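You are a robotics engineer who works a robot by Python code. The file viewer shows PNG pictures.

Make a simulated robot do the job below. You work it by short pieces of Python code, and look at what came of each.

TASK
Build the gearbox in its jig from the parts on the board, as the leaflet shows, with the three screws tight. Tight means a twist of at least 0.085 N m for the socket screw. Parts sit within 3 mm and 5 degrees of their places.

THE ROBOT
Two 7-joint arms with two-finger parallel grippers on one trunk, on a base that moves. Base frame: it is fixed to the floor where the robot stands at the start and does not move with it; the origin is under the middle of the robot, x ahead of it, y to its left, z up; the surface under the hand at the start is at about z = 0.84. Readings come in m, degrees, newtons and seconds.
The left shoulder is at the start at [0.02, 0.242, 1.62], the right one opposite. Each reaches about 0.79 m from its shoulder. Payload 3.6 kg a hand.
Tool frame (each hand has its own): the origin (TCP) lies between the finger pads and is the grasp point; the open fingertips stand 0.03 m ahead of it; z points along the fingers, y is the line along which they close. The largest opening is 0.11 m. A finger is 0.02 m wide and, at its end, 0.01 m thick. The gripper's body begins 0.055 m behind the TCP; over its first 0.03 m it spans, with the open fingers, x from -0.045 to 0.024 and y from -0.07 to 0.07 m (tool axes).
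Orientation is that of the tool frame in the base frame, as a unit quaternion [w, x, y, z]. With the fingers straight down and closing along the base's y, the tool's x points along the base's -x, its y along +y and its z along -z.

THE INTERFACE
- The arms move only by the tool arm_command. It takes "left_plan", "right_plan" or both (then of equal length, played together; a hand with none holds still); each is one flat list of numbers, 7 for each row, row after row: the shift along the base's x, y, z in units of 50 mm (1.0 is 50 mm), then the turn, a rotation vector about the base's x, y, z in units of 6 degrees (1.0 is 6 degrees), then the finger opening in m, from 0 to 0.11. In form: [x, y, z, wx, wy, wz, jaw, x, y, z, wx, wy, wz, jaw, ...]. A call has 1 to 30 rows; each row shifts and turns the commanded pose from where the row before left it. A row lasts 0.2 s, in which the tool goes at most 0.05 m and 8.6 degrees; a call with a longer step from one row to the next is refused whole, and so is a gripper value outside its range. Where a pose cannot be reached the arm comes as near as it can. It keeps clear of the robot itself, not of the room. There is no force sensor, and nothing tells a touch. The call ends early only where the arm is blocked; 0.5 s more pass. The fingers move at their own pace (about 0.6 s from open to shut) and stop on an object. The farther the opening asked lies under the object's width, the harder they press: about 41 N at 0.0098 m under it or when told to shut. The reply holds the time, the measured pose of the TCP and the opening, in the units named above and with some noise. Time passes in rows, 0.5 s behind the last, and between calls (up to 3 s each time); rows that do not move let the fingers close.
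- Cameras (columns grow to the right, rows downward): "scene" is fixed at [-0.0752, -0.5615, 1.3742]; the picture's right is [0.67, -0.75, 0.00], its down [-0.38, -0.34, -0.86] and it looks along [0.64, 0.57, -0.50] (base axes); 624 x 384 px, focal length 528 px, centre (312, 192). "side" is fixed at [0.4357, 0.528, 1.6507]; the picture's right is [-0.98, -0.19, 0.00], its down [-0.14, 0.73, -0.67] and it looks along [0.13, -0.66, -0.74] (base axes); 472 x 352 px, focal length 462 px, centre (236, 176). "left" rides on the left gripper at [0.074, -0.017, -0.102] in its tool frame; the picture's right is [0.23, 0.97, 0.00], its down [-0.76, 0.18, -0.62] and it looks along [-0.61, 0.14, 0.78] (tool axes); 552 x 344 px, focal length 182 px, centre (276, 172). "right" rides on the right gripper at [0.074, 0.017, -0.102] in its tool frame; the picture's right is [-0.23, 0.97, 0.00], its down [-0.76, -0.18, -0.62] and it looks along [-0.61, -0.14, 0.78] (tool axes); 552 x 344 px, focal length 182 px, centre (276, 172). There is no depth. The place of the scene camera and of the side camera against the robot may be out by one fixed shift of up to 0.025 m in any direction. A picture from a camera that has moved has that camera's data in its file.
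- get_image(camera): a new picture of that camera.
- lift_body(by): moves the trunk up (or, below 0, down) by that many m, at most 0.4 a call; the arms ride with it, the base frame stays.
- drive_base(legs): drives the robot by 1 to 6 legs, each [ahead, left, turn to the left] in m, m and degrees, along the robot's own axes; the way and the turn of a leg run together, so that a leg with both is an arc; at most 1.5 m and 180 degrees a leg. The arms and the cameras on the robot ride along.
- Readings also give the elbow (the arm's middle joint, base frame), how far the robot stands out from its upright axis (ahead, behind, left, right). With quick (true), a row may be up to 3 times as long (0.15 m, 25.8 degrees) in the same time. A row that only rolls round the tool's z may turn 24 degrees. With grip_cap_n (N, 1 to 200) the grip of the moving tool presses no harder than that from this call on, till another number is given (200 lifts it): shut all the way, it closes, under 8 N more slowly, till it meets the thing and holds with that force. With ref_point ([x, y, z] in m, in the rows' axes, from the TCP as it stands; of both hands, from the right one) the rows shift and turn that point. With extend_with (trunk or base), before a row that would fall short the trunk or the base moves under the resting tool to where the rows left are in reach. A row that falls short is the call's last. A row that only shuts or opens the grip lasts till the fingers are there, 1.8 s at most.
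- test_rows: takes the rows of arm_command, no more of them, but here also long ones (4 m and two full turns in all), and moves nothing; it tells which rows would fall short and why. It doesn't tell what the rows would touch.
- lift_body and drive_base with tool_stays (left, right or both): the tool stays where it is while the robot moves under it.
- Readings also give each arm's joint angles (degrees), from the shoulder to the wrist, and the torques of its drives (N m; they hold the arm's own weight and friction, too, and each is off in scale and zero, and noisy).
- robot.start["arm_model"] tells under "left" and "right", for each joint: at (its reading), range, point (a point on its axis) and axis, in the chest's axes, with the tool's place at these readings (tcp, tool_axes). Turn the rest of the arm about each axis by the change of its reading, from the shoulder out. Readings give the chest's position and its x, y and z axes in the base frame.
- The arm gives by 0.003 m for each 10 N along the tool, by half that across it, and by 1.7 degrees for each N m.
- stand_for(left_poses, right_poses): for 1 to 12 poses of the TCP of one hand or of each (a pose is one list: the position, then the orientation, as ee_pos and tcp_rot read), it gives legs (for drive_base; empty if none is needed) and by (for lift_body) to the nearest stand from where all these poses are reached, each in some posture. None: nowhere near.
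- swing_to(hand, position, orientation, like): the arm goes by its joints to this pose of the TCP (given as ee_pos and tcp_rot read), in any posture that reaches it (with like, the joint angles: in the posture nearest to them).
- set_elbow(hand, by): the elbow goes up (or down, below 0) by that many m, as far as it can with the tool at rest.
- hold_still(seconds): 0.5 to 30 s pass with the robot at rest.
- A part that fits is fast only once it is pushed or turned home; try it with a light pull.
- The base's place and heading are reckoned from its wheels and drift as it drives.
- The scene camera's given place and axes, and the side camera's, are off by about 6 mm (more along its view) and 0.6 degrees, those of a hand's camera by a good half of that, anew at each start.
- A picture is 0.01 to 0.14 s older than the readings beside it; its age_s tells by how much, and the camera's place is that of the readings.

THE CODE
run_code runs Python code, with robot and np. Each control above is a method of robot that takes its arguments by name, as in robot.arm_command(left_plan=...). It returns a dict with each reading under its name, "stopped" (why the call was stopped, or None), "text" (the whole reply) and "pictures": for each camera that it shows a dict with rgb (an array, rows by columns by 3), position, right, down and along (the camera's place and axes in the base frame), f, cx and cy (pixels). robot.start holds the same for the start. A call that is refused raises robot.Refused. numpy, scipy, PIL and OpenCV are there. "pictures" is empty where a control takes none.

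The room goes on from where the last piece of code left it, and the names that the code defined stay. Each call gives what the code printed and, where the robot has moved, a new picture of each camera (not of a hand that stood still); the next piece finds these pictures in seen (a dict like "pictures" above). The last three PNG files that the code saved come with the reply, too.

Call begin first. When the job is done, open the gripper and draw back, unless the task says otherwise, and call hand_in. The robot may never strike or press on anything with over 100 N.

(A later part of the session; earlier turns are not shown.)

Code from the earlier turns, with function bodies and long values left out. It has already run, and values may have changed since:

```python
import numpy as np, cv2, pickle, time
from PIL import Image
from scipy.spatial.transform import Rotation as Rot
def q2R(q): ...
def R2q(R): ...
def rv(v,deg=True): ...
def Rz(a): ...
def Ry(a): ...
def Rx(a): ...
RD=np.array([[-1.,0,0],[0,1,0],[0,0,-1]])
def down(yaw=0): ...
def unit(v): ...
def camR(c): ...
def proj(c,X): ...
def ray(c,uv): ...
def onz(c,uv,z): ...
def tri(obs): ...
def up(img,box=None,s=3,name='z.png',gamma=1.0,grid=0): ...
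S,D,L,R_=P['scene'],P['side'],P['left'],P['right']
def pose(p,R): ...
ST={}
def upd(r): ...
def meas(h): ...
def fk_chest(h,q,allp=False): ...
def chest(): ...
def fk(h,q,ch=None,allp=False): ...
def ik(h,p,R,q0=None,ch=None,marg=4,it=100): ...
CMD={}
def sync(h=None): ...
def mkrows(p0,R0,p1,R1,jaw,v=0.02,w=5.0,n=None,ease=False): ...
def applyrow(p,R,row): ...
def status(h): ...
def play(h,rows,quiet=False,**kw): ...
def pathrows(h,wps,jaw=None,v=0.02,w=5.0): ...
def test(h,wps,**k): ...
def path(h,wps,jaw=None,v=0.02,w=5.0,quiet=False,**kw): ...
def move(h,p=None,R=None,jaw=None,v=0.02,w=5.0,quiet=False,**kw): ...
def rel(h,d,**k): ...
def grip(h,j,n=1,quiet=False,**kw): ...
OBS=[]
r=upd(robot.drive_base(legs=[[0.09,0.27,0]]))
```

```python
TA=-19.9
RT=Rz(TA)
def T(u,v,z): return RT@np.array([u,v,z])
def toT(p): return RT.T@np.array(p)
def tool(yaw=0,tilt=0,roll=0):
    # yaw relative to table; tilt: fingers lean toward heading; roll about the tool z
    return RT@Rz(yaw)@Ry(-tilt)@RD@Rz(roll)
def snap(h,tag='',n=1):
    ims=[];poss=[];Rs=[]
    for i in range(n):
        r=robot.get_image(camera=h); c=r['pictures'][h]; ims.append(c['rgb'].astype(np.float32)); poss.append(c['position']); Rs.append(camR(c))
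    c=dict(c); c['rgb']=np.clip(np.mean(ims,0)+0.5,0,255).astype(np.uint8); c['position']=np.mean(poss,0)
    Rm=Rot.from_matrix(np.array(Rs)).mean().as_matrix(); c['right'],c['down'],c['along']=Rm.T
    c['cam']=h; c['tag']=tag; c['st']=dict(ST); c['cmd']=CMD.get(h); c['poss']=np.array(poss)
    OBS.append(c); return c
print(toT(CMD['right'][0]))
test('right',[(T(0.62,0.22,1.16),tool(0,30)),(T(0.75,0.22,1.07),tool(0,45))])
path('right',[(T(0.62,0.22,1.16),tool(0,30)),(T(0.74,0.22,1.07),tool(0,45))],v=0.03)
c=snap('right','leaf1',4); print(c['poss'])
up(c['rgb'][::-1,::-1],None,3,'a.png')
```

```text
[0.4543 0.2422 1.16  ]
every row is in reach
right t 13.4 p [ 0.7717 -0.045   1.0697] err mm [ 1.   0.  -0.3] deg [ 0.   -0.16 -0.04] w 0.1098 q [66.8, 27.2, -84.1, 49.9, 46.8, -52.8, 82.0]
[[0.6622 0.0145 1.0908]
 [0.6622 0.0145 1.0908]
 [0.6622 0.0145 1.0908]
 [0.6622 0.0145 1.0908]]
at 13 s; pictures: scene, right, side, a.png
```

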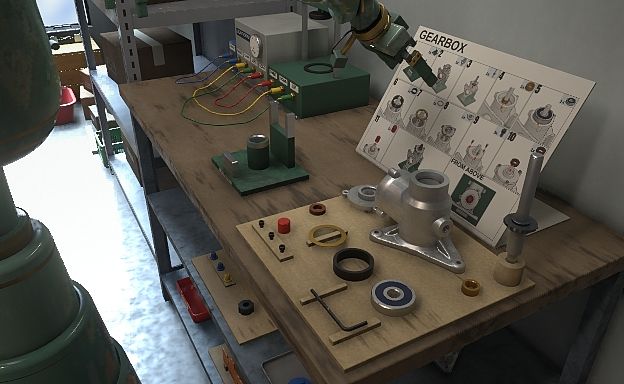

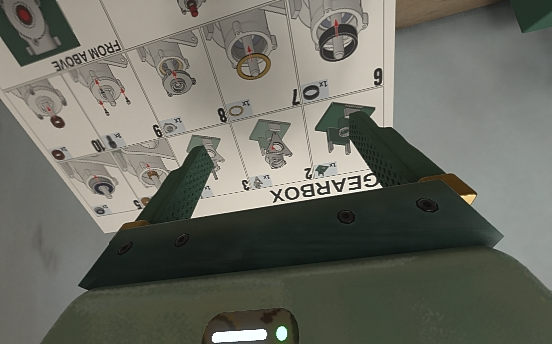

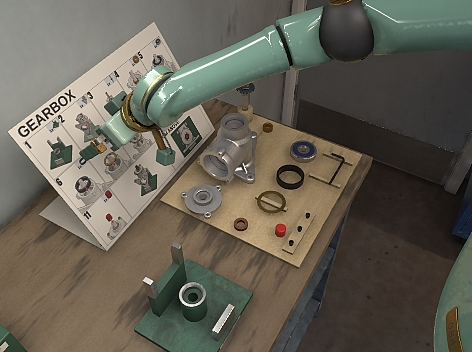

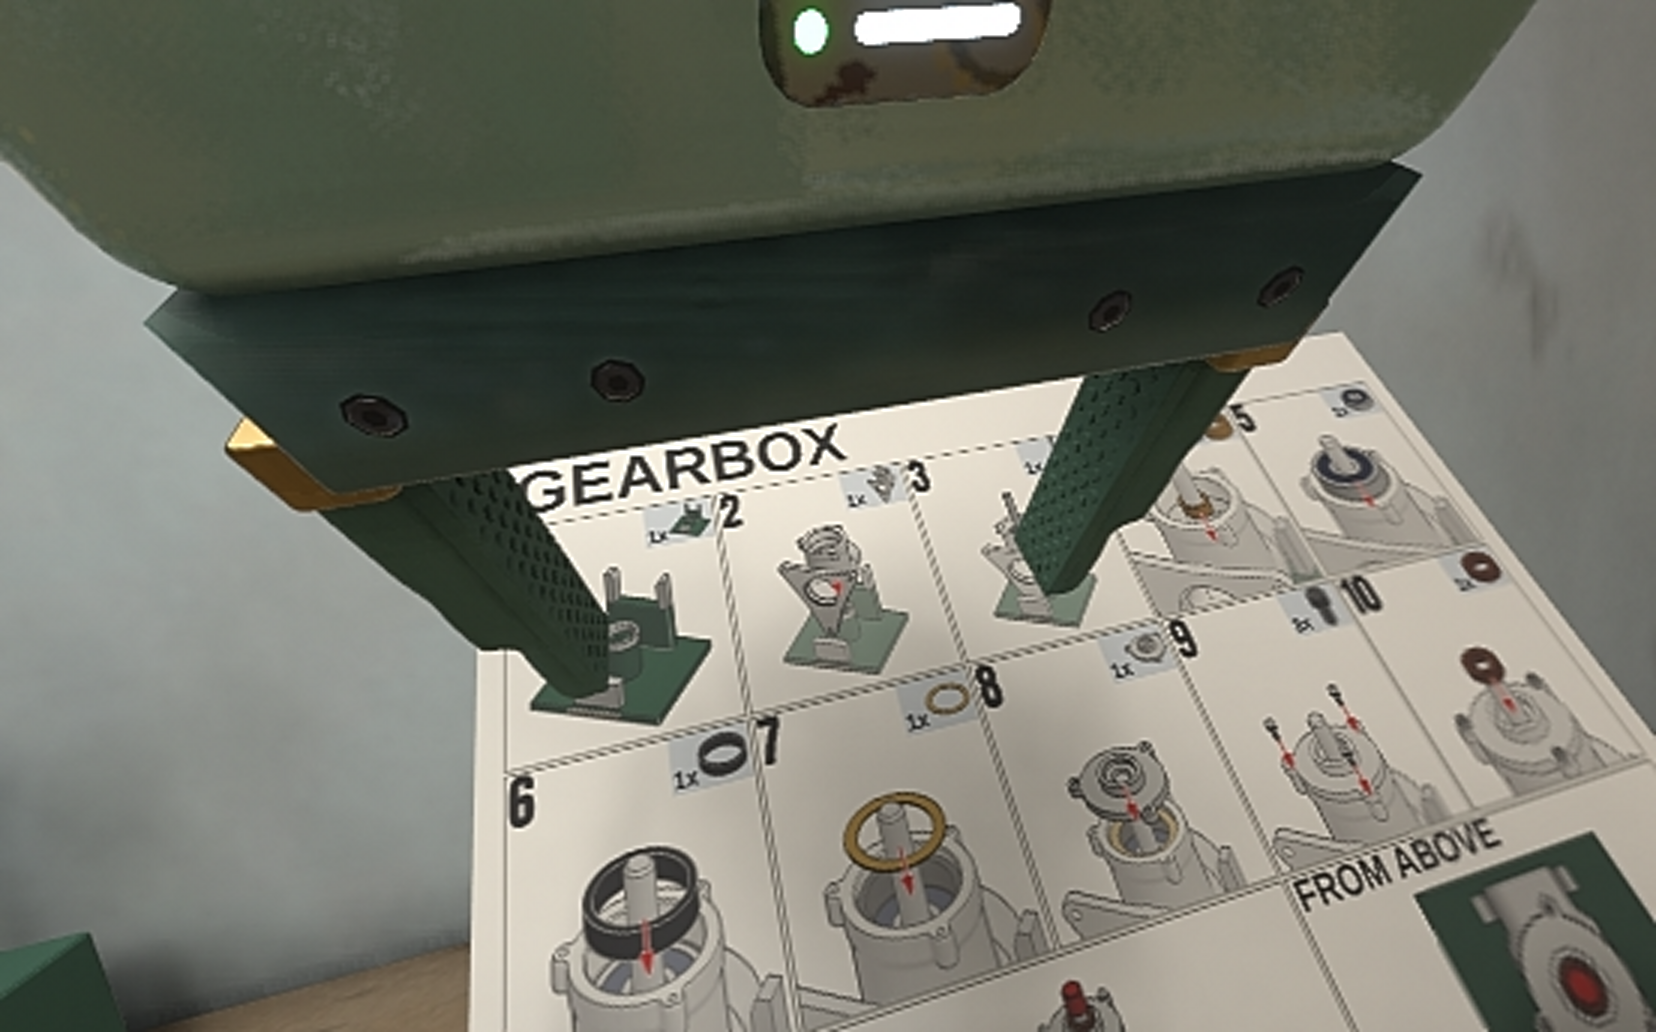

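```python
print(np.abs(OBS[-1]['rgb'].astype(int)-seen['right']['rgb']).mean())
move('right',T(0.78,0.19,1.135),tool(0,45),v=0.03)
c1=snap('right','leaf2')
move('right',T(0.765,0.06,1.11),tool(0,50),v=0.03)
c2=snap('right','leaf3')
move('right',T(0.74,0.12,1.06),tool(0,50),v=0.03)
move('right',T(0.70,0.20,0.99),tool(0,55),v=0.03)
c3=snap('right','leaf4')
up(c1['rgb'][::-1,::-1],(100,130,480,344),4,'a.png')
up(c2['rgb'][::-1,::-1],(100,130,480,344),4,'b.png')
up(c3['rgb'][::-1,::-1],(100,130,552,344),4,'c.png')
```

```text
10.288787776654308
right t 14.5 p [ 0.798  -0.0851  1.1335] err mm [-0.1  1.7 -1.5] deg [ 0.11 -0.18  0.  ] w 0.1098 q [73.6, 28.6, -83.0, 44.6, 57.8, -52.4, 68.6]
right t 16.1 p [ 0.7391 -0.2043  1.1094] err mm [-0.6 -0.3 -0.6] deg [-0.12 -0.2  -0.09] w 0.1098 q [67.3, 48.3, -84.1, 59.3, 48.0, -40.2, 71.1]
right t 17.3 p [ 0.7365 -0.1408  1.0603] err mm [-0.2 -1.8  0.3] deg [ 0.01 -0.01 -0.31] w 0.1098 q [61.0, 41.6, -81.5, 60.0, 35.9, -44.5, 84.4]
right t 18.6 p [ 0.7288 -0.0488  0.99  ] err mm [ 2.5  1.4 -0. ] deg [-0.01 -0.16 -0.09] w 0.1098 q [52.5, 28.3, -79.8, 53.2, 12.8, -48.0, 104.8]
at 19 s; pictures: scene, right, side, a.png, b.png, c.png
```

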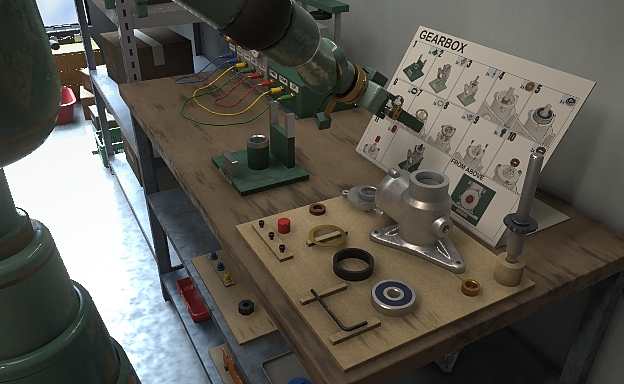

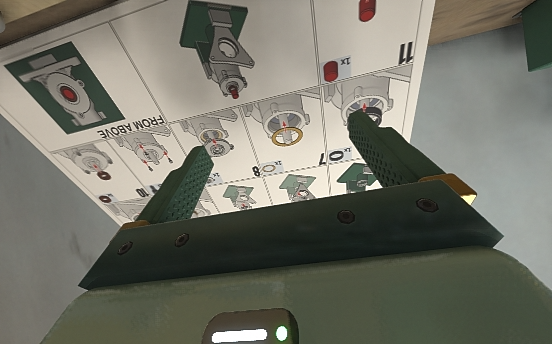

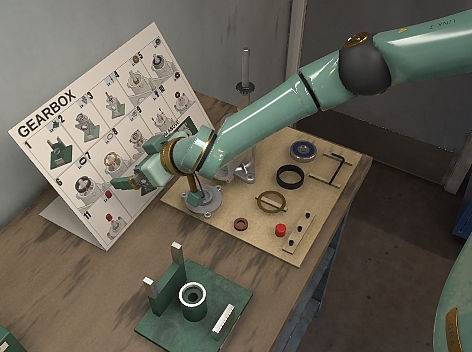

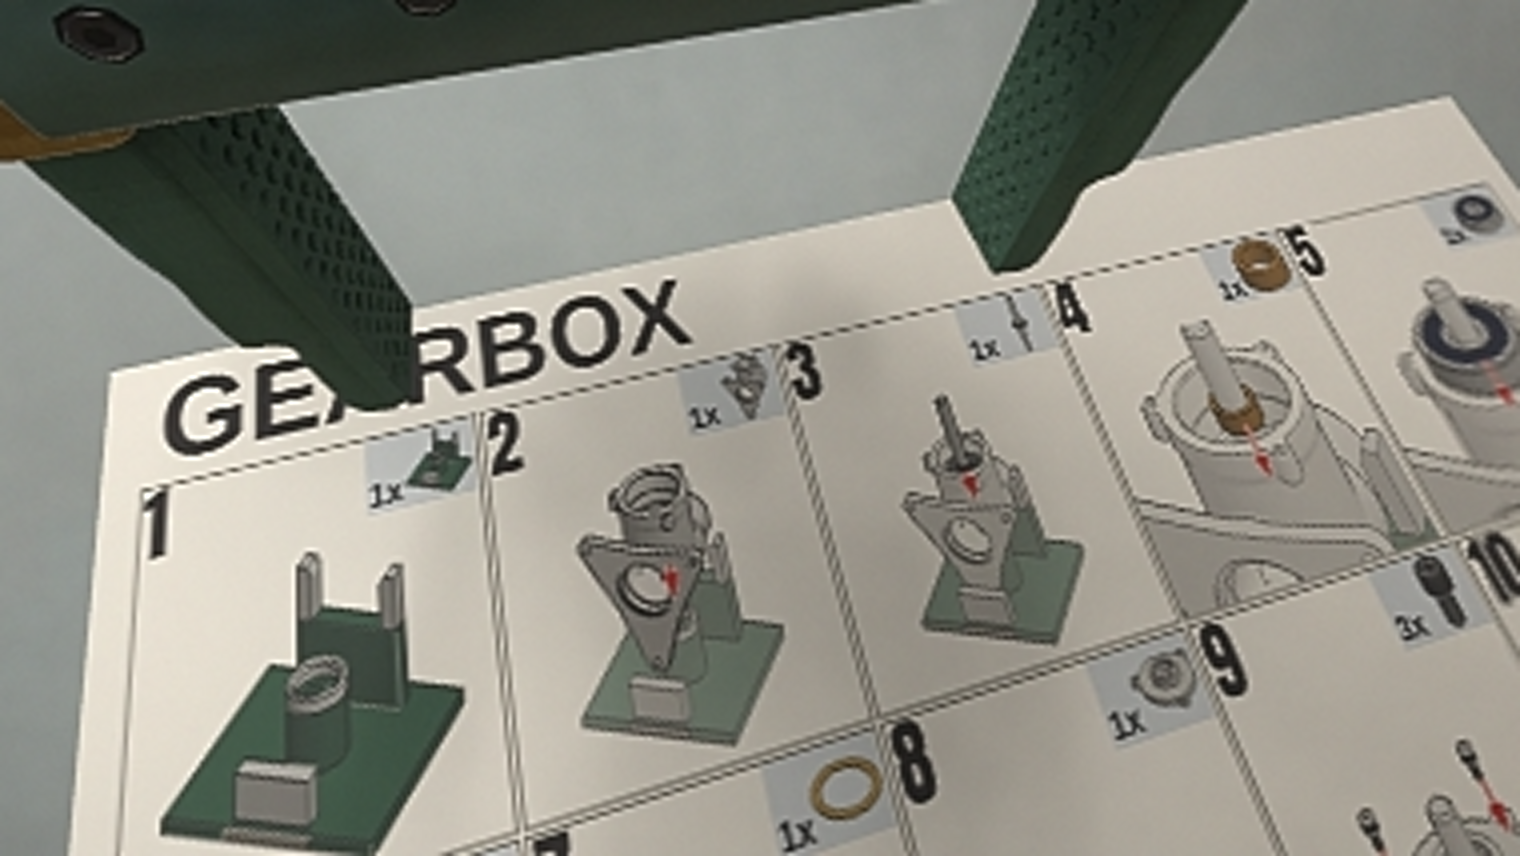

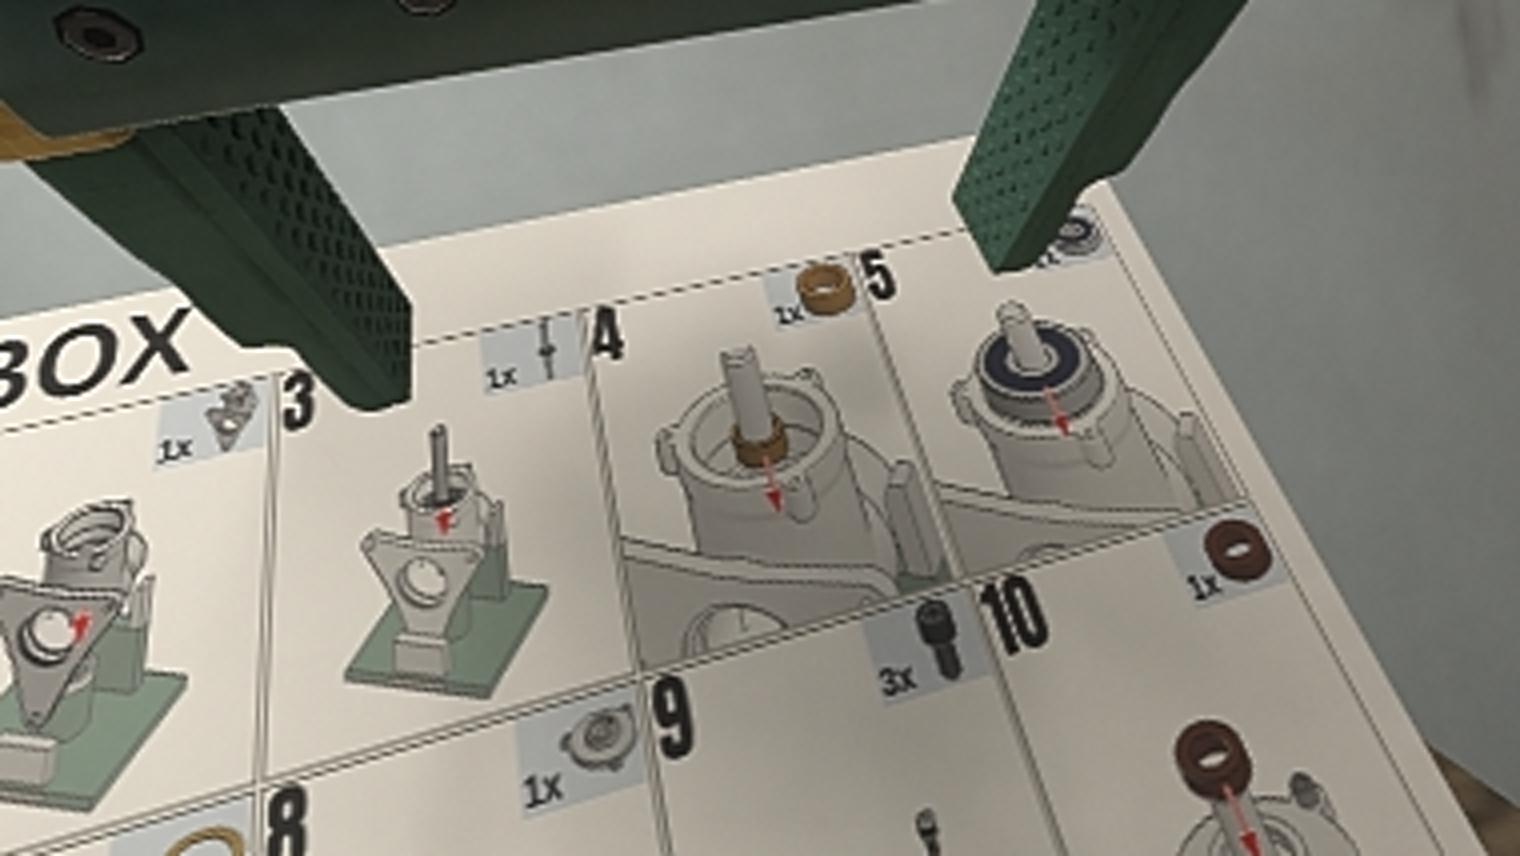

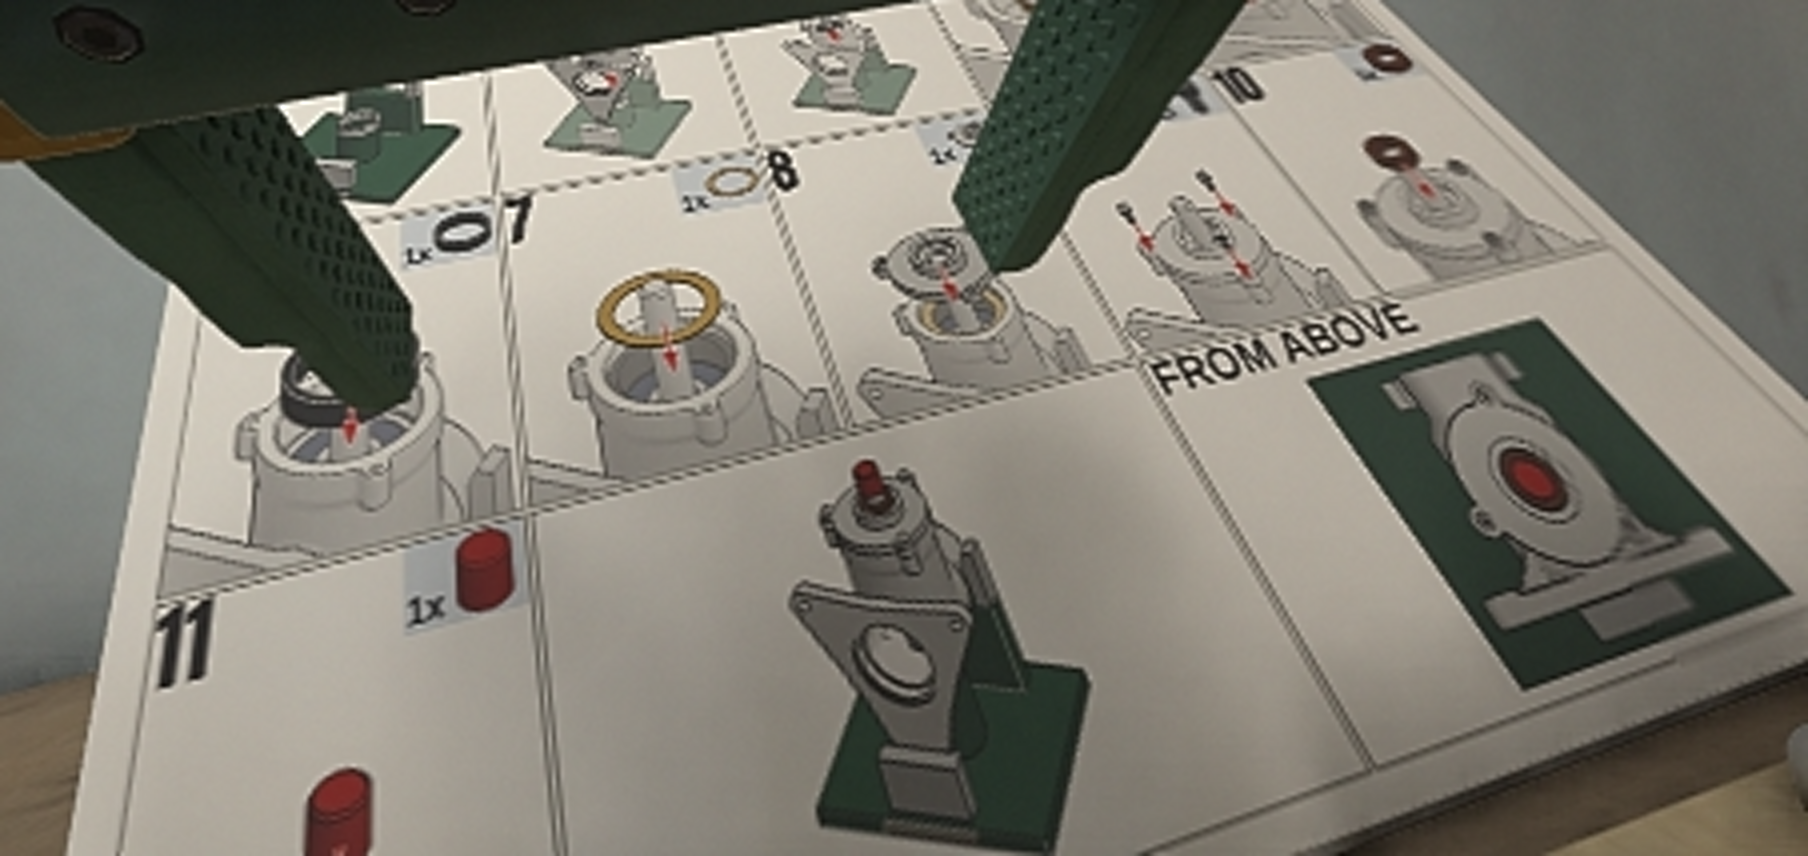

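```python
path('right',[(T(0.68,0.20,1.08),tool(0,45)),(T(0.52,0.2,1.08),tool(0,0))],v=0.03)
rows=[]
for i in range(10):
    r=upd(robot.hold_still(seconds=0.5)); c=robot.get_image(camera='right')['pictures']['right']
    p,R=meas('right'); pf,Rf=fk('right',ST['right_joint angles'])
    print(ST['time'],(p-CMD['right'][0])*1000,np.round((pf-CMD['right'][0])*1000,1),Rot.from_matrix(R@CMD['right'][1].T).as_rotvec(degrees=True).round(2),c['position'],c['along'],ST['chest position'],ST['right_joint angles'])
```

```text
right t 21.7 p [0.5574 0.0123 1.081 ] err mm [0.4 1.2 1. ] deg [-0.06 -0.34  0.09] w 0.1098 q [63.5, 45.4, -76.5, 91.3, 101.5, -100.8, 95.9]
22.2 [-1.2257  2.2397 -0.7   ] [-1.6  0.7 -1.5] [-0.25 -0.07 -0.02] [0.4936 0.0557 1.1824] [ 0.5264 -0.3418 -0.7784] [0.0969, 0.2743, 1.4143] [63.5, 45.4, -76.6, 91.3, 101.5, -100.8, 96.0]
22.7 [-1.1257  2.2397 -0.7   ] [-1.6  1.7 -1.5] [-0.13 -0.09 -0.02] [0.4936 0.0557 1.1824] [ 0.5265 -0.3418 -0.7784] [0.0969, 0.2744, 1.4143] [63.5, 45.3, -76.6, 91.3, 101.5, -100.8, 96.0]
23.2 [-1.1257  2.2397 -0.7   ] [-1.6  1.7 -1.5] [-0.17 -0.32 -0.02] [0.4937 0.0557 1.1824] [ 0.5265 -0.3418 -0.7784] [0.0969, 0.2744, 1.4143] [63.5, 45.3, -76.6, 91.3, 101.5, -100.8, 96.0]
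23.7 [-1.1257  2.2397 -0.7   ] [-1.5  1.7 -1.5] [-0.17 -0.32 -0.02] [0.4937 0.0557 1.1824] [ 0.5265 -0.3418 -0.7784] [0.097, 0.2744, 1.4143] [63.5, 45.3, -76.6, 91.3, 101.5, -100.8, 96.0]
24.2 [-1.1257  2.2397 -0.7   ] [-1.5  1.7 -1.5] [-0.17 -0.32 -0.02] [0.4937 0.0557 1.1824] [ 0.5265 -0.3418 -0.7784] [0.097, 0.2744, 1.4143] [63.5, 45.3, -76.6, 91.3, 101.5, -100.8, 96.0]
24.7 [-1.1257  2.2397 -0.7   ] [-1.5  1.7 -1.5] [-0.17 -0.32 -0.02] [0.4937 0.0557 1.1824] [ 0.5265 -0.3418 -0.7784] [0.097, 0.2744, 1.4143] [63.5, 45.3, -76.6, 91.3, 101.5, -100.8, 96.0]
25.2 [-1.1257  2.2397 -0.7   ] [-1.5  1.7 -1.5] [-0.17 -0.32 -0.02] [0.4937 0.0557 1.1824] [ 0.5265 -0.3418 -0.7784] [0.097, 0.2744, 1.4143] [63.5, 45.3, -76.6, 91.3, 101.5, -100.8, 96.0]
25.7 [-1.1257  2.2397 -0.7   ] [-1.5  1.7 -1.5] [-0.17 -0.32 -0.02] [0.4937 0.0557 1.1824] [ 0.5265 -0.3418 -0.7784] [0.097, 0.2744, 1.4143] [63.5, 45.3, -76.6, 91.3, 101.5, -100.8, 96.0]
26.2 [-1.1257  2.2397 -0.7   ] [-1.5  1.7 -1.5] [-0.17 -0.32 -0.02] [0.4937 0.0557 1.1824] [ 0.5265 -0.3418 -0.7784] [0.097, 0.2744, 1.4143] [63.5, 45.3, -76.6, 91.3, 101.5, -100.8, 96.0]
26.8 [-1.1257  2.2397 -0.7   ] [-1.5  1.7 -1.5] [-0.17 -0.32 -0.02] [0.4937 0.0557 1.1824] [ 0.5265 -0.3418 -0.7784] [0.097, 0.2744, 1.4143] [63.5, 45.3, -76.6, 91.3, 101.5, -100.8, 96.0]
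at 27 s; pictures: scene, right, side
```

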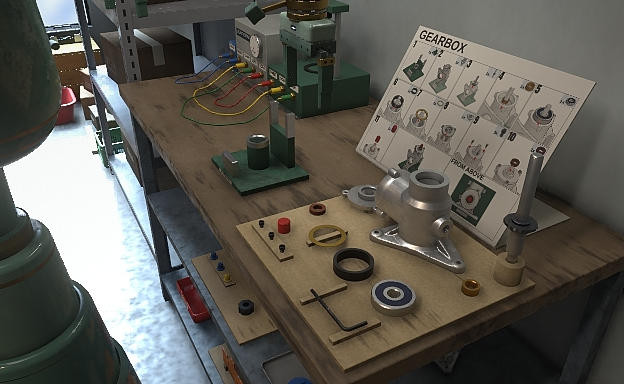

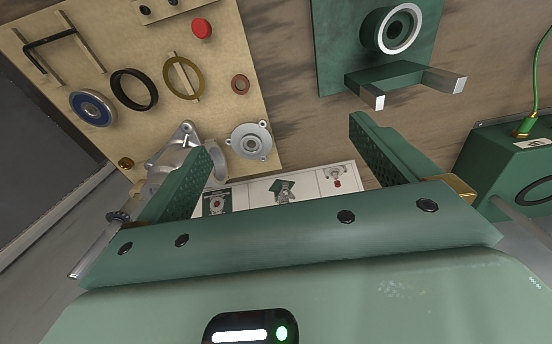

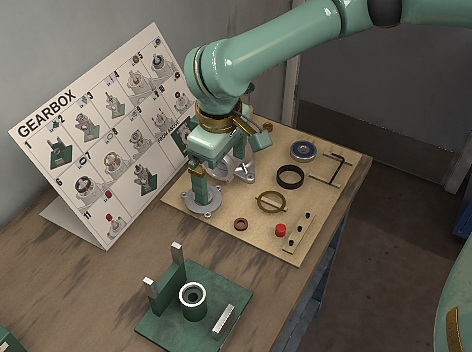

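```python
def ok(h,wps,show=True):
    rows=pathrows(h,wps,v=0.045,w=8)
    if len(rows)>30: rows=pathrows(h,wps,v=0.2,w=40)
    r=robot.test_rows(**{h+'_plan':[float(x) for row in rows for x in row]})
    g='every row is in reach' in r['text']
    if not g and show: print('NOT OK',r['text'])
    return g
def look(h,p,R,tag='',v=0.035,w=7,via=[]):
    if not ok(h,via+[(p,R)]): return None
    path(h,via+[(p,R)],v=v,w=w,quiet=True)
    upd(robot.hold_still(seconds=0.7))
    c=snap(h,tag); status(h); return c
def sheet(cs,name='a.png',cols=3,box=(0,0,552,230),s=1):
    ims=[up(c,box,s,None) for c in cs if c is not None]
    while len(ims)%cols: ims.append(ims[0]*0)
    Image.fromarray(np.vstack([np.hstack(ims[i:i+cols]) for i in range(0,len(ims),cols)])).save(name)
n0=len(OBS)
V=[(0.48,0.30,1.04,0,0),(0.46,0.35,1.02,0,-10),(0.46,0.30,1.02,50,0),(0.48,0.33,1.03,100,0),(0.46,0.12,1.0,100,0),(0.46,0.06,0.98,50,0),(0.45,0.06,0.97,0,0),(0.45,-0.06,0.98,0,0),(0.44,-0.04,1.0,-45,0),(0.48,0.08,1.02,-45,15),(0.50,0.0,1.03,0,15),(0.55,0.0,1.06,0,0)]
for u,v,z,ya,ti in V: look('right',T(u,v,z),tool(ya,ti),'survey')
sheet(OBS[n0:])
```

```text
right t 28.7 p [0.5537 0.1218 1.0403] err mm [0.2 3.1 0.3] deg [-0.15 -0.21 -0.14] w 0.1098 q [61.9, 29.8, -80.6, 85.3, 95.4, -99.2, 105.6]
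right t 30.2 p [0.5527 0.1743 1.0187] err mm [ 1.   1.8 -1.3] deg [-0.02 -0.09  0.01] w 0.1098 q [61.1, 18.6, -79.9, 69.5, 103.7, -100.5, 100.5]
right t 32.9 p [0.5349 0.1278 1.0203] err mm [0.3 2.3 0.3] deg [ 0.17 -0.19 -0.19] w 0.1098 q [57.6, 30.0, -79.4, 87.7, 91.2, -98.4, 57.3]
right t 35.5 p [0.564  0.1494 1.0305] err mm [0.3 2.5 0.5] deg [ 0.31 -0.19 -0.08] w 0.1098 q [59.8, 24.0, -77.8, 79.3, 93.0, -99.9, 4.7]
right t 38.0 p [ 0.4726 -0.0416  1.0005] err mm [-0.8  2.1  0.5] deg [ 0.29 -0.35 -0.08] w 0.1098 q [46.9, 57.7, -74.4, 101.2, 87.7, -86.0, -10.3]
right t 40.6 p [ 0.4535 -0.0984  0.9795] err mm [ 0.5  1.8 -0.5] deg [ 0.06 -0.22 -0.19] w 0.1098 q [41.3, 63.9, -72.3, 98.7, 85.9, -77.9, 29.1]
right t 43.4 p [ 0.4434 -0.0954  0.9707] err mm [-0.2  1.4  0.7] deg [-0.25 -0.07 -0.02] w 0.1098 q [40.1, 63.8, -73.2, 99.4, 83.9, -76.7, 80.2]
right t 45.9 p [ 0.4024 -0.208   0.9807] err mm [-0.3  1.6  0.7] deg [-0.25 -0.07 -0.02] w 0.1098 q [34.3, 77.9, -71.2, 96.0, 90.3, -64.1, 59.1]
right t 48.5 p [ 0.3992 -0.1855  1.0006] err mm [-0.9  1.9  0.6] deg [-0.39  0.25 -0.19] w 0.1098 q [35.0, 79.4, -69.9, 102.7, 89.6, -68.7, 111.2]
right t 50.5 p [ 0.478  -0.0881  1.0205] err mm [-0.6  0.1  0.5] deg [-0.33  0.08 -0.17] w 0.1098 q [46.3, 60.3, -73.4, 106.4, 77.6, -96.6, 144.3]
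right t 52.9 p [ 0.4696 -0.1667  1.0315] err mm [-0.5  3.5  1.5] deg [-0.19 -0.26 -0.21] w 0.1098 q [41.7, 76.3, -71.5, 105.9, 73.6, -66.1, 77.6]
right t 54.7 p [ 0.5164 -0.1841  1.0609] err mm [-0.8  3.1  0.9] deg [-0.34  0.06 -0.14] w 0.1098 q [53.4, 66.1, -68.8, 84.7, 102.6, -89.6, 64.3]
at 55 s; pictures: scene, right, side, a.png
```

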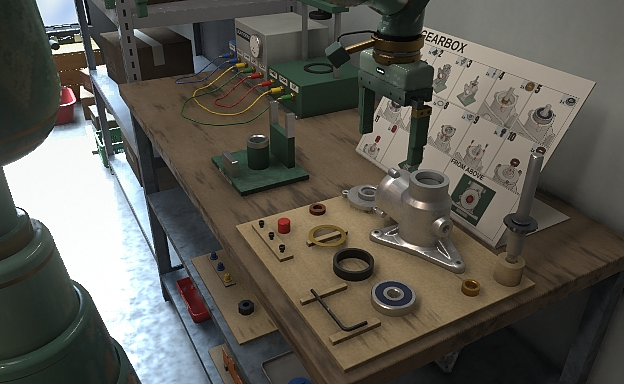

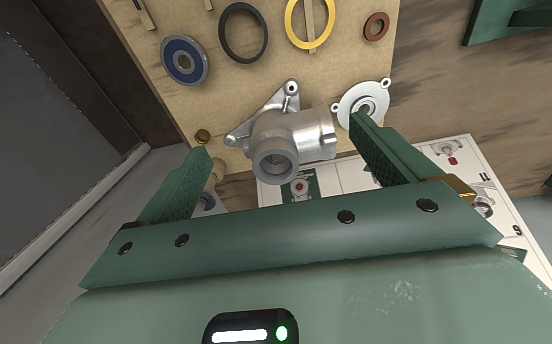

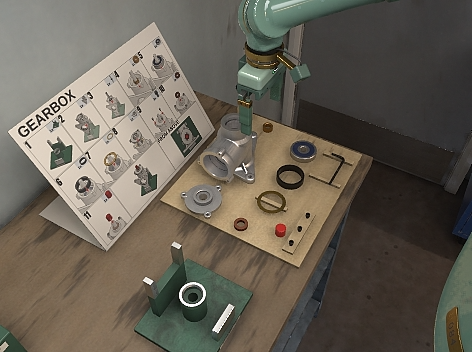

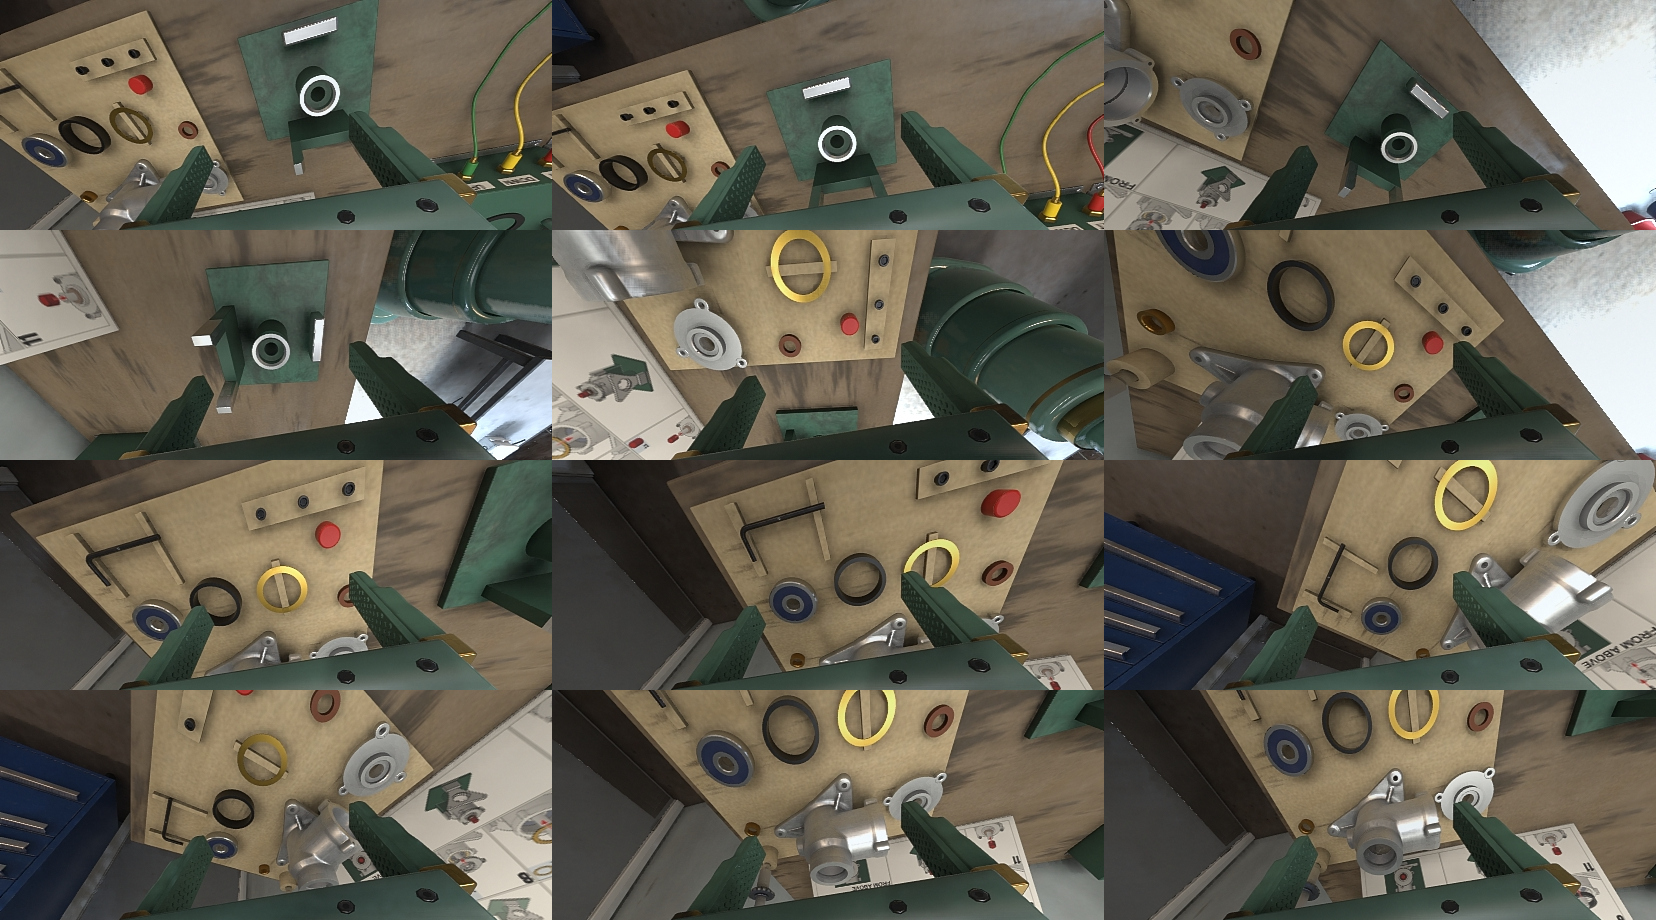

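```python
sv=[c for c in OBS if c['cam']=='right']
def orth(R): 
    U,_,Vt=np.linalg.svd(R); return U@Vt
for c in sv:
    Rc=orth(camR(c)); p,R=c['cmd']; pm=np.array(c['st']['right_ee_pos']); Rm=q2R(c['st']['right_tcp_rot'])
    print(np.round(R.T@(c['position']-p)*1000,1),np.round(Rm.T@(c['position']-pm)*1000,1),Rot.from_matrix(R.T@Rc).as_rotvec(degrees=True).round(2),Rot.from_matrix(Rm.T@Rc).as_rotvec(degrees=True).round(2))
print(sv[-1]['f'],sv[-1]['position'].tolist(),sv[-1]['along'].tolist())
```

```text
[  71.8   19.  -101.2] [  72.    18.6 -102.2] [-27.58 -34.78  98.81] [-27.46 -34.65  98.77]
[  73.5   19.2 -100.6] [  71.7   17.6 -101.3] [-27.63 -34.78  98.9 ] [-27.46 -34.74  98.76]
[  74.2   17.2 -102.1] [  73.    17.6 -102.4] [-27.38 -34.62  98.76] [-27.25 -34.38  98.81]
[ 71.9  20.2 -99.3] [  72.8   17.8 -101. ] [-27.3  -34.82  98.76] [-27.21 -34.64  98.72]
[  73.7   20.7 -102.6] [  72.5   17.4 -102.6] [-27.52 -34.79  98.62] [-27.38 -34.51  98.56]
[  72.4   19.8 -100.4] [  72.8   17.8 -101.7] [-27.62 -34.56  98.74] [-27.53 -34.51  98.76]
[  73.2   18.7 -102.3] [  74.2   16.7 -102.3] [-27.58 -34.85  98.83] [-27.36 -34.65  98.66]
[  72.9   16.8 -102.8] [  74.8   16.3 -102.8] [-27.62 -34.96  98.6 ] [-27.43 -34.58  98.62]
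[  73.5   18.4 -101.4] [  74.9   16.7 -101.4] [-27.57 -34.97  98.65] [-27.48 -34.45  98.74]
[  72.8   18.  -103.5] [  73.8   16.4 -104.3] [-27.63 -34.89  98.69] [-27.52 -34.62  98.56]
[  74.3   18.8 -102.6] [  73.4   17.2 -102.2] [-27.49 -34.8   98.72] [-27.51 -34.51  98.8 ]
[  75.6   19.7 -103.7] [  74.5   17.9 -103.3] [-27.35 -34.8   98.75] [-27.36 -34.51  98.83]
[  77.8   19.2 -104.2] [  75.3   18.3 -104.1] [-27.32 -35.04  98.74] [-27.42 -34.48  98.74]
[  74.    17.7 -104.4] [  73.5   17.6 -104.3] [-27.38 -34.9   98.77] [-27.35 -34.46  98.8 ]
[  74.6   21.4 -103.5] [  72.8   17.8 -102.1] [-27.57 -34.8   98.76] [-27.44 -34.4   98.69]
[  75.    21.4 -103.7] [  73.2   18.  -103. ] [-27.22 -34.94  98.75] [-27.43 -34.57  98.76]
181.7 [0.4539, -0.1415, 1.1637] [0.5212494442034491, -0.34592167202025415, -0.7801520452734244]
at 55 s; pictures: none, as the robot has not moved
```

```python
lib3 = r'''
from scipy.sparse import lil_matrix
def orth(R): 
    U,_,Vt=np.linalg.svd(R); return U@Vt
def gmask(c):
    m=np.full(c['rgb'].shape[:2],255,np.uint8)
    if c['cam']=='right':
        cv2.fillPoly(m,[np.array([(118,222),(445,170),(482,192),(508,238),(552,275),(552,344),(0,344),(70,288)])],0)
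        w=c['st']['right_grip_width']
        if w>0.1:
            cv2.fillPoly(m,[np.array([(205,141),(219,165),(195,225),(116,230),(182,152)]),np.array([(345,108),(381,112),(390,128),(470,175),(385,195),(346,137)])],0)
        else:
            cv2.fillPoly(m,[np.array([(205,135),(381,108),(470,175),(116,230),(182,152)])],0)
    else:
        cv2.fillPoly(m,[np.array([(106,176),(434,222),(482,288),(552,344),(0,344),(0,320),(66,225),(72,200)])],0)
        w=c['st']['left_grip_width']
        if w>0.1:
            cv2.fillPoly(m,[np.array([(347,145),(332,167),(356,228),(436,234),(368,155)]),np.array([(211,113),(186,116),(160,134),(95,185),(180,200),(211,142)])],0)
        else:
            cv2.fillPoly(m,[np.array([(186,112),(350,140),(436,234),(95,185),(160,134)])],0)
    return m
U0,V0,RES,NU,NV=0.33,-0.22,0.0006,660,1300
_uu,_vv=np.meshgrid(U0+RES*np.arange(NU),V0+RES*np.arange(NV),indexing='ij')
def projf(c,X):
    d=(np.asarray(X)-c['position'])@camR(c)
    return np.stack([c['cx']-0.5+c['f']*d[...,0]/d[...,2],c['cy']-0.5+c['f']*d[...,1]/d[...,2]],-1),d[...,2]
def ortho(c,z=0.843):
    X=np.stack([_uu,_vv,np.zeros_like(_uu)+z],-1)@RT.T
    uv,d=projf(c,X); uv=uv.astype(np.float32); uv[d<0.02]=-10
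    im=cv2.remap(c['rgb'],uv[...,0],uv[...,1],cv2.INTER_CUBIC)
    m=cv2.remap(gmask(c),uv[...,0],uv[...,1],cv2.INTER_NEAREST)
    m[d>0.33]=0
    return im,m
'''
open('lib3.py','w').write(lib3); exec(lib3)
sv=[c for c in OBS if c['tag']=='survey']
O=[ortho(c) for c in sv]
ims=[cv2.resize((im*(m[...,None]>0)).astype(np.uint8)[::-1,::-1],None,fx=0.45,fy=0.45,interpolation=cv2.INTER_AREA) for im,m in O]
Image.fromarray(np.vstack([np.hstack(ims[i:i+3]) for i in range(0,12,3)])).save('a.png')
acc=sum(im.astype(float)*(m[...,None]>0) for im,m in O)/np.maximum(sum((m[...,None]>0)*1.0 for im,m in O),1)
Image.fromarray(acc.astype(np.uint8)[::-1,::-1]).save('b.png')
```

```text
at 55 s; pictures: a.png, b.png
```

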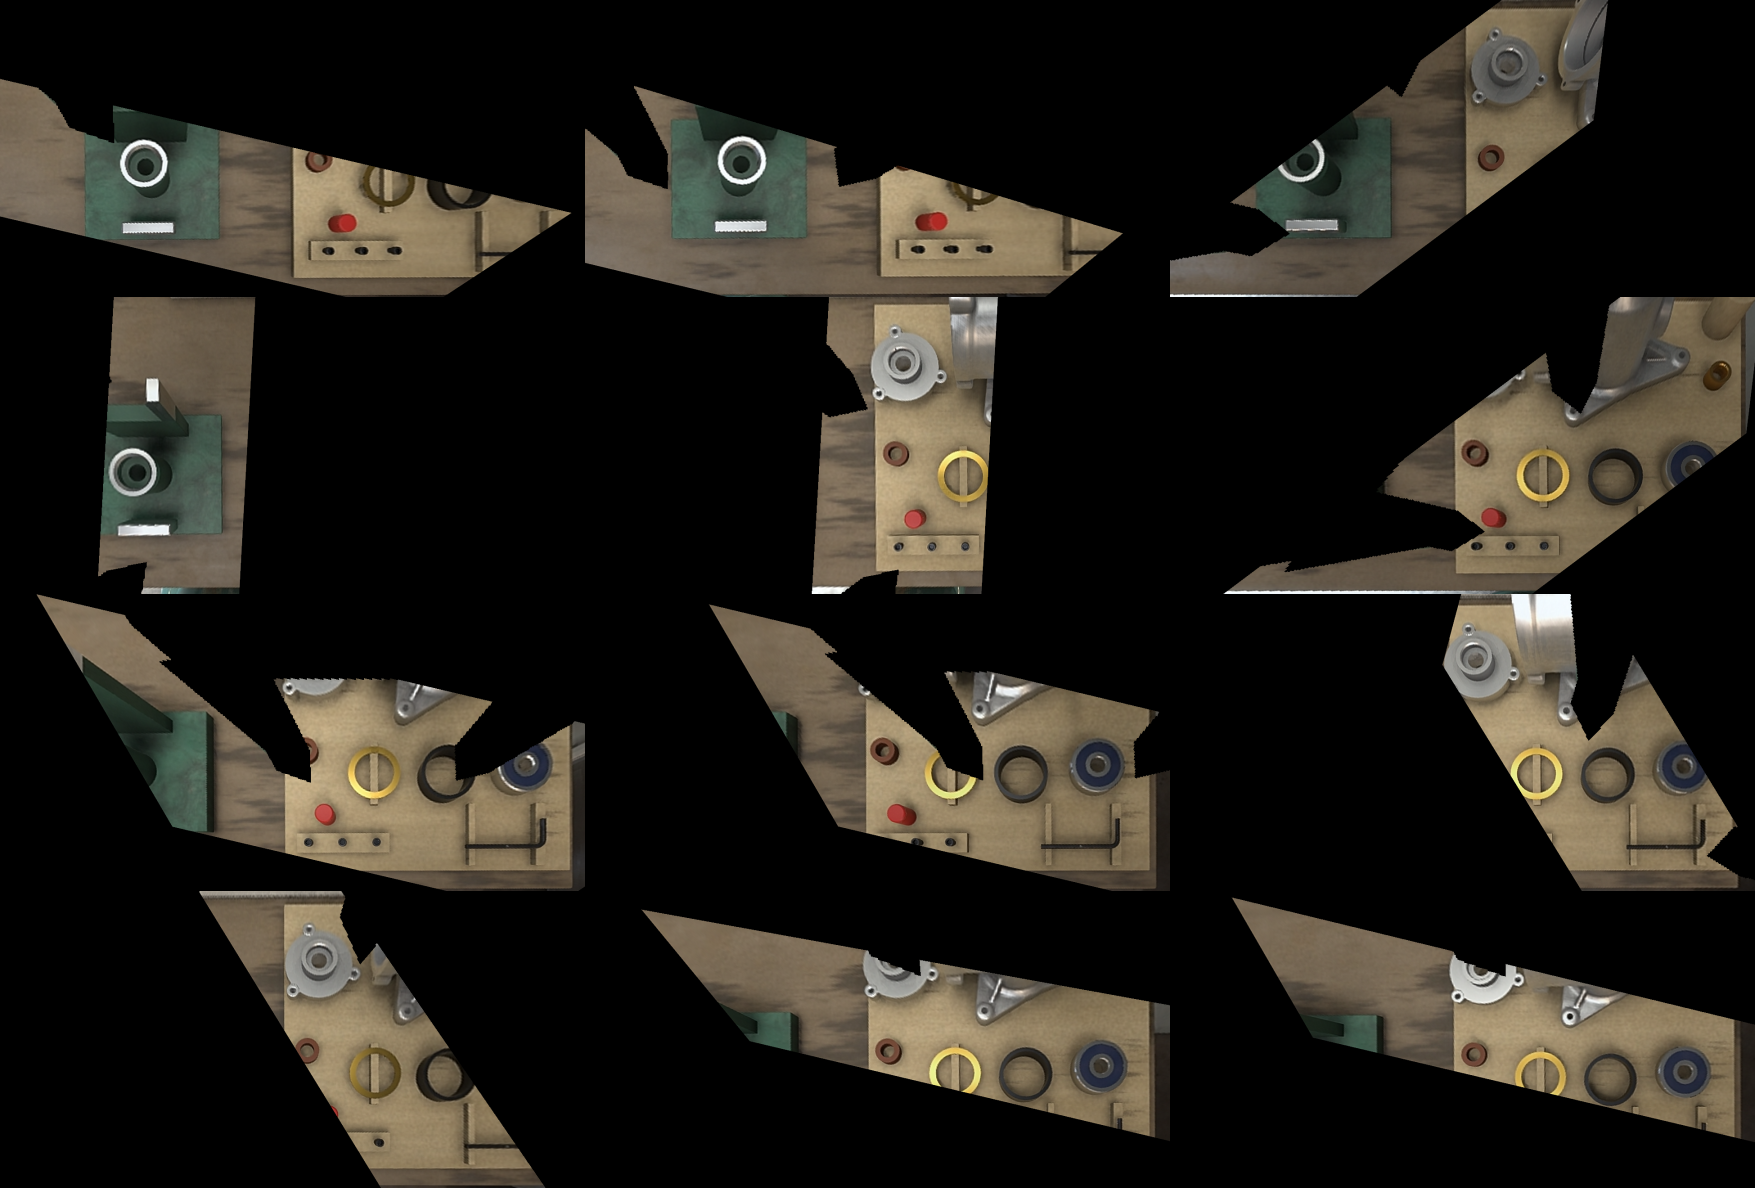

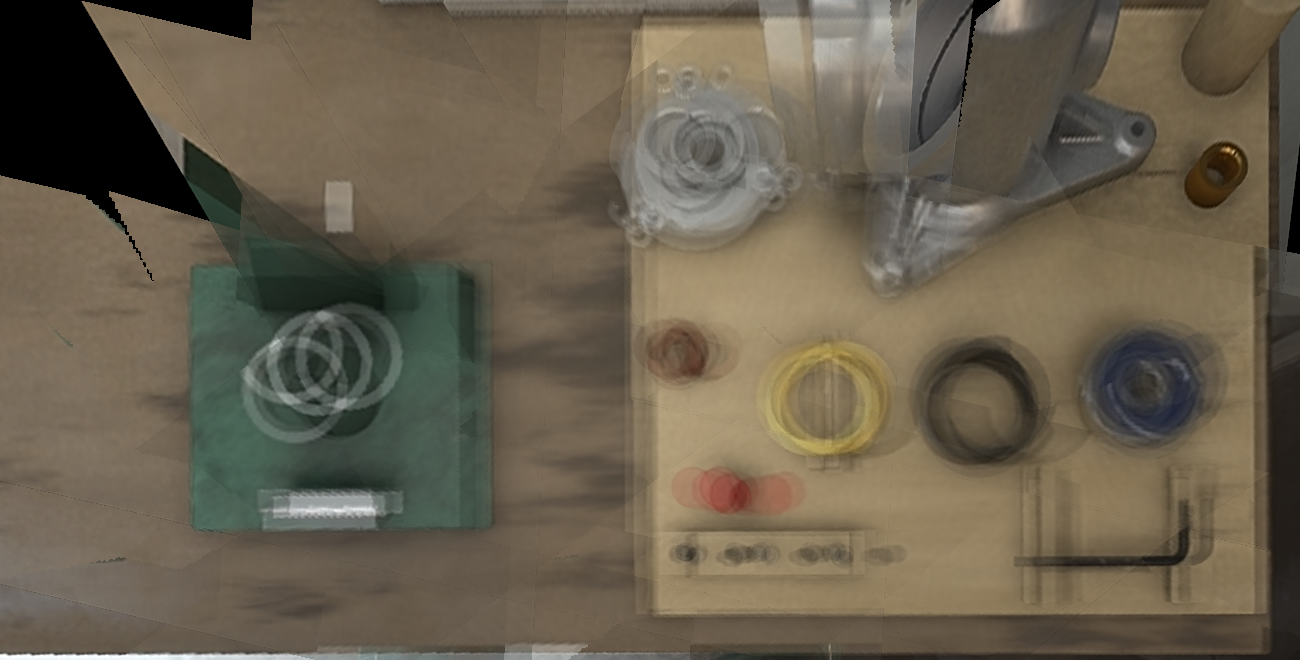

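```python
lib4 = r'''
def gray(c):
    if 'g' not in c:
        g=np.log(cv2.cvtColor(c['rgb'],cv2.COLOR_RGB2GRAY).astype(np.float32)+20)
        c['g']=cv2.GaussianBlur(g,(0,0),0.6); c['m']=gmask(c)
    return c['g']
def patch(c,X,n,res=0.0007,E=None):
    E=RT[:,:2].T if E is None else E
    a=np.arange(-n,n+1)*res; A,B=np.meshgrid(a,a,indexing='ij')
    Pp=X+A[...,None]*E[0]+B[...,None]*E[1]
    uv,d=projf(c,Pp); uv=uv.astype(np.float32); g=gray(c)
    if d.min()<0.02: return None
    if cv2.remap(c['m'],uv[...,0],uv[...,1],cv2.INTER_NEAREST).min()==0: return None
    return cv2.remap(g,uv[...,0],uv[...,1],cv2.INTER_CUBIC)
def subpk(r):
    i,j=np.unravel_index(r.argmax(),r.shape)
    if i in(0,r.shape[0]-1) or j in(0,r.shape[1]-1): return None
    w=r[i-1:i+2,j-1:j+2].astype(float)
    g=np.array([w[2,1]-w[0,1],w[1,2]-w[1,0]])/2
    H=np.array([[w[2,1]+w[0,1]-2*w[1,1],(w[2,2]+w[0,0]-w[0,2]-w[2,0])/4],[0,w[1,2]+w[1,0]-2*w[1,1]]]);H[1,0]=H[0,1]
    ev=np.linalg.eigvalsh(-H)
    if ev[0]<=0: return None
    d=-np.linalg.solve(H,g)
    if np.abs(d).max()>1: return None
    return np.array([i,j])+d-(np.array(r.shape)-1)/2,r[i,j],ev[0]
def match(tpl,c,X,s,res=0.0007,E=None,thr=0.8):
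    E=RT[:,:2].T if E is None else E
    n=tpl.shape[0]//2; b=patch(c,X,n+s,res,E)
    if b is None: return None
    k=subpk(cv2.matchTemplate(b,tpl,cv2.TM_CCOEFF_NORMED))
    if k is None or k[1]<thr or k[2]<0.004: return None
    return proj(c,X+res*(k[0]@E))
def setpose(c,p,R):
    c['position']=np.array(p); c['right'],c['down'],c['along']=R.T
'''
open('lib4.py','w').write(lib4); exec(lib4)
for c in OBS:
    c['p0']=c['position'].copy(); c['R0']=orth(camR(c))
def zguess(u,v):
    if -0.2<v<0.175 and 0.357<u<0.71: return 0.851
    if 0.27<v<0.445 and 0.41<u<0.565: return 0.852
    return 0.84
feats=[]
cand=[]
for i,c in enumerate(sv):
    im,m=ortho(c,0.848); g=cv2.GaussianBlur(np.log(cv2.cvtColor(im,cv2.COLOR_RGB2GRAY).astype(np.float32)+20),(0,0),1.5)
    pts=cv2.goodFeaturesToTrack(g,300,0.0005,14,mask=cv2.erode(m,np.ones((35,35))),blockSize=11)
    for x,y in pts[:,0]:
        X=T(U0+RES*y,V0+RES*x,0.848); uv=proj(c,X); X=onz(c,uv,zguess(*toT(X)[:2]))
        tp=patch(c,X,12)
        if tp is None: continue
        ob={i:uv}
        for j,d in enumerate(sv):
            if j!=i and np.linalg.norm(d['position']-X)<0.4:
                q=match(tp,d,X,8,thr=0.82)
                if q is not None: ob[j]=q
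        if len(ob)>=3:
            Xt,res=tri([(sv[k],ob[k]) for k in ob])
            if np.abs(res).max()<4 and 0.83<Xt[2]<0.875: feats.append([Xt,ob,i])
print(len(feats),np.bincount([k for f in feats for k in f[1]]))
zs=np.array([f[0][2] for f in feats]); print(np.histogram(zs,np.arange(0.83,0.876,0.002)))
```

```text
783 [222 215 224 155  95 176 216 312 301 236 399 317]
(array([  4,  15,   5,  11,  36,  61,  44,  33,  27,  45, 132, 127,  75,  63,  38,  31,  18,   5,   8,   3,   0,   2,   0]), array([0.83 , 0.832, 0.834, 0.836, 0.838, 0.84 , 0.842, 0.844, 0.846, 0.848, 0.85 , 0.852, 0.854, 0.856, 0.858, 0.86 , 0.862, 0.864, 0.866, 0.868, 0.87 ,
       0.872, 0.874, 0.876]))
at 55 s; pictures: none, as the robot has not moved
```

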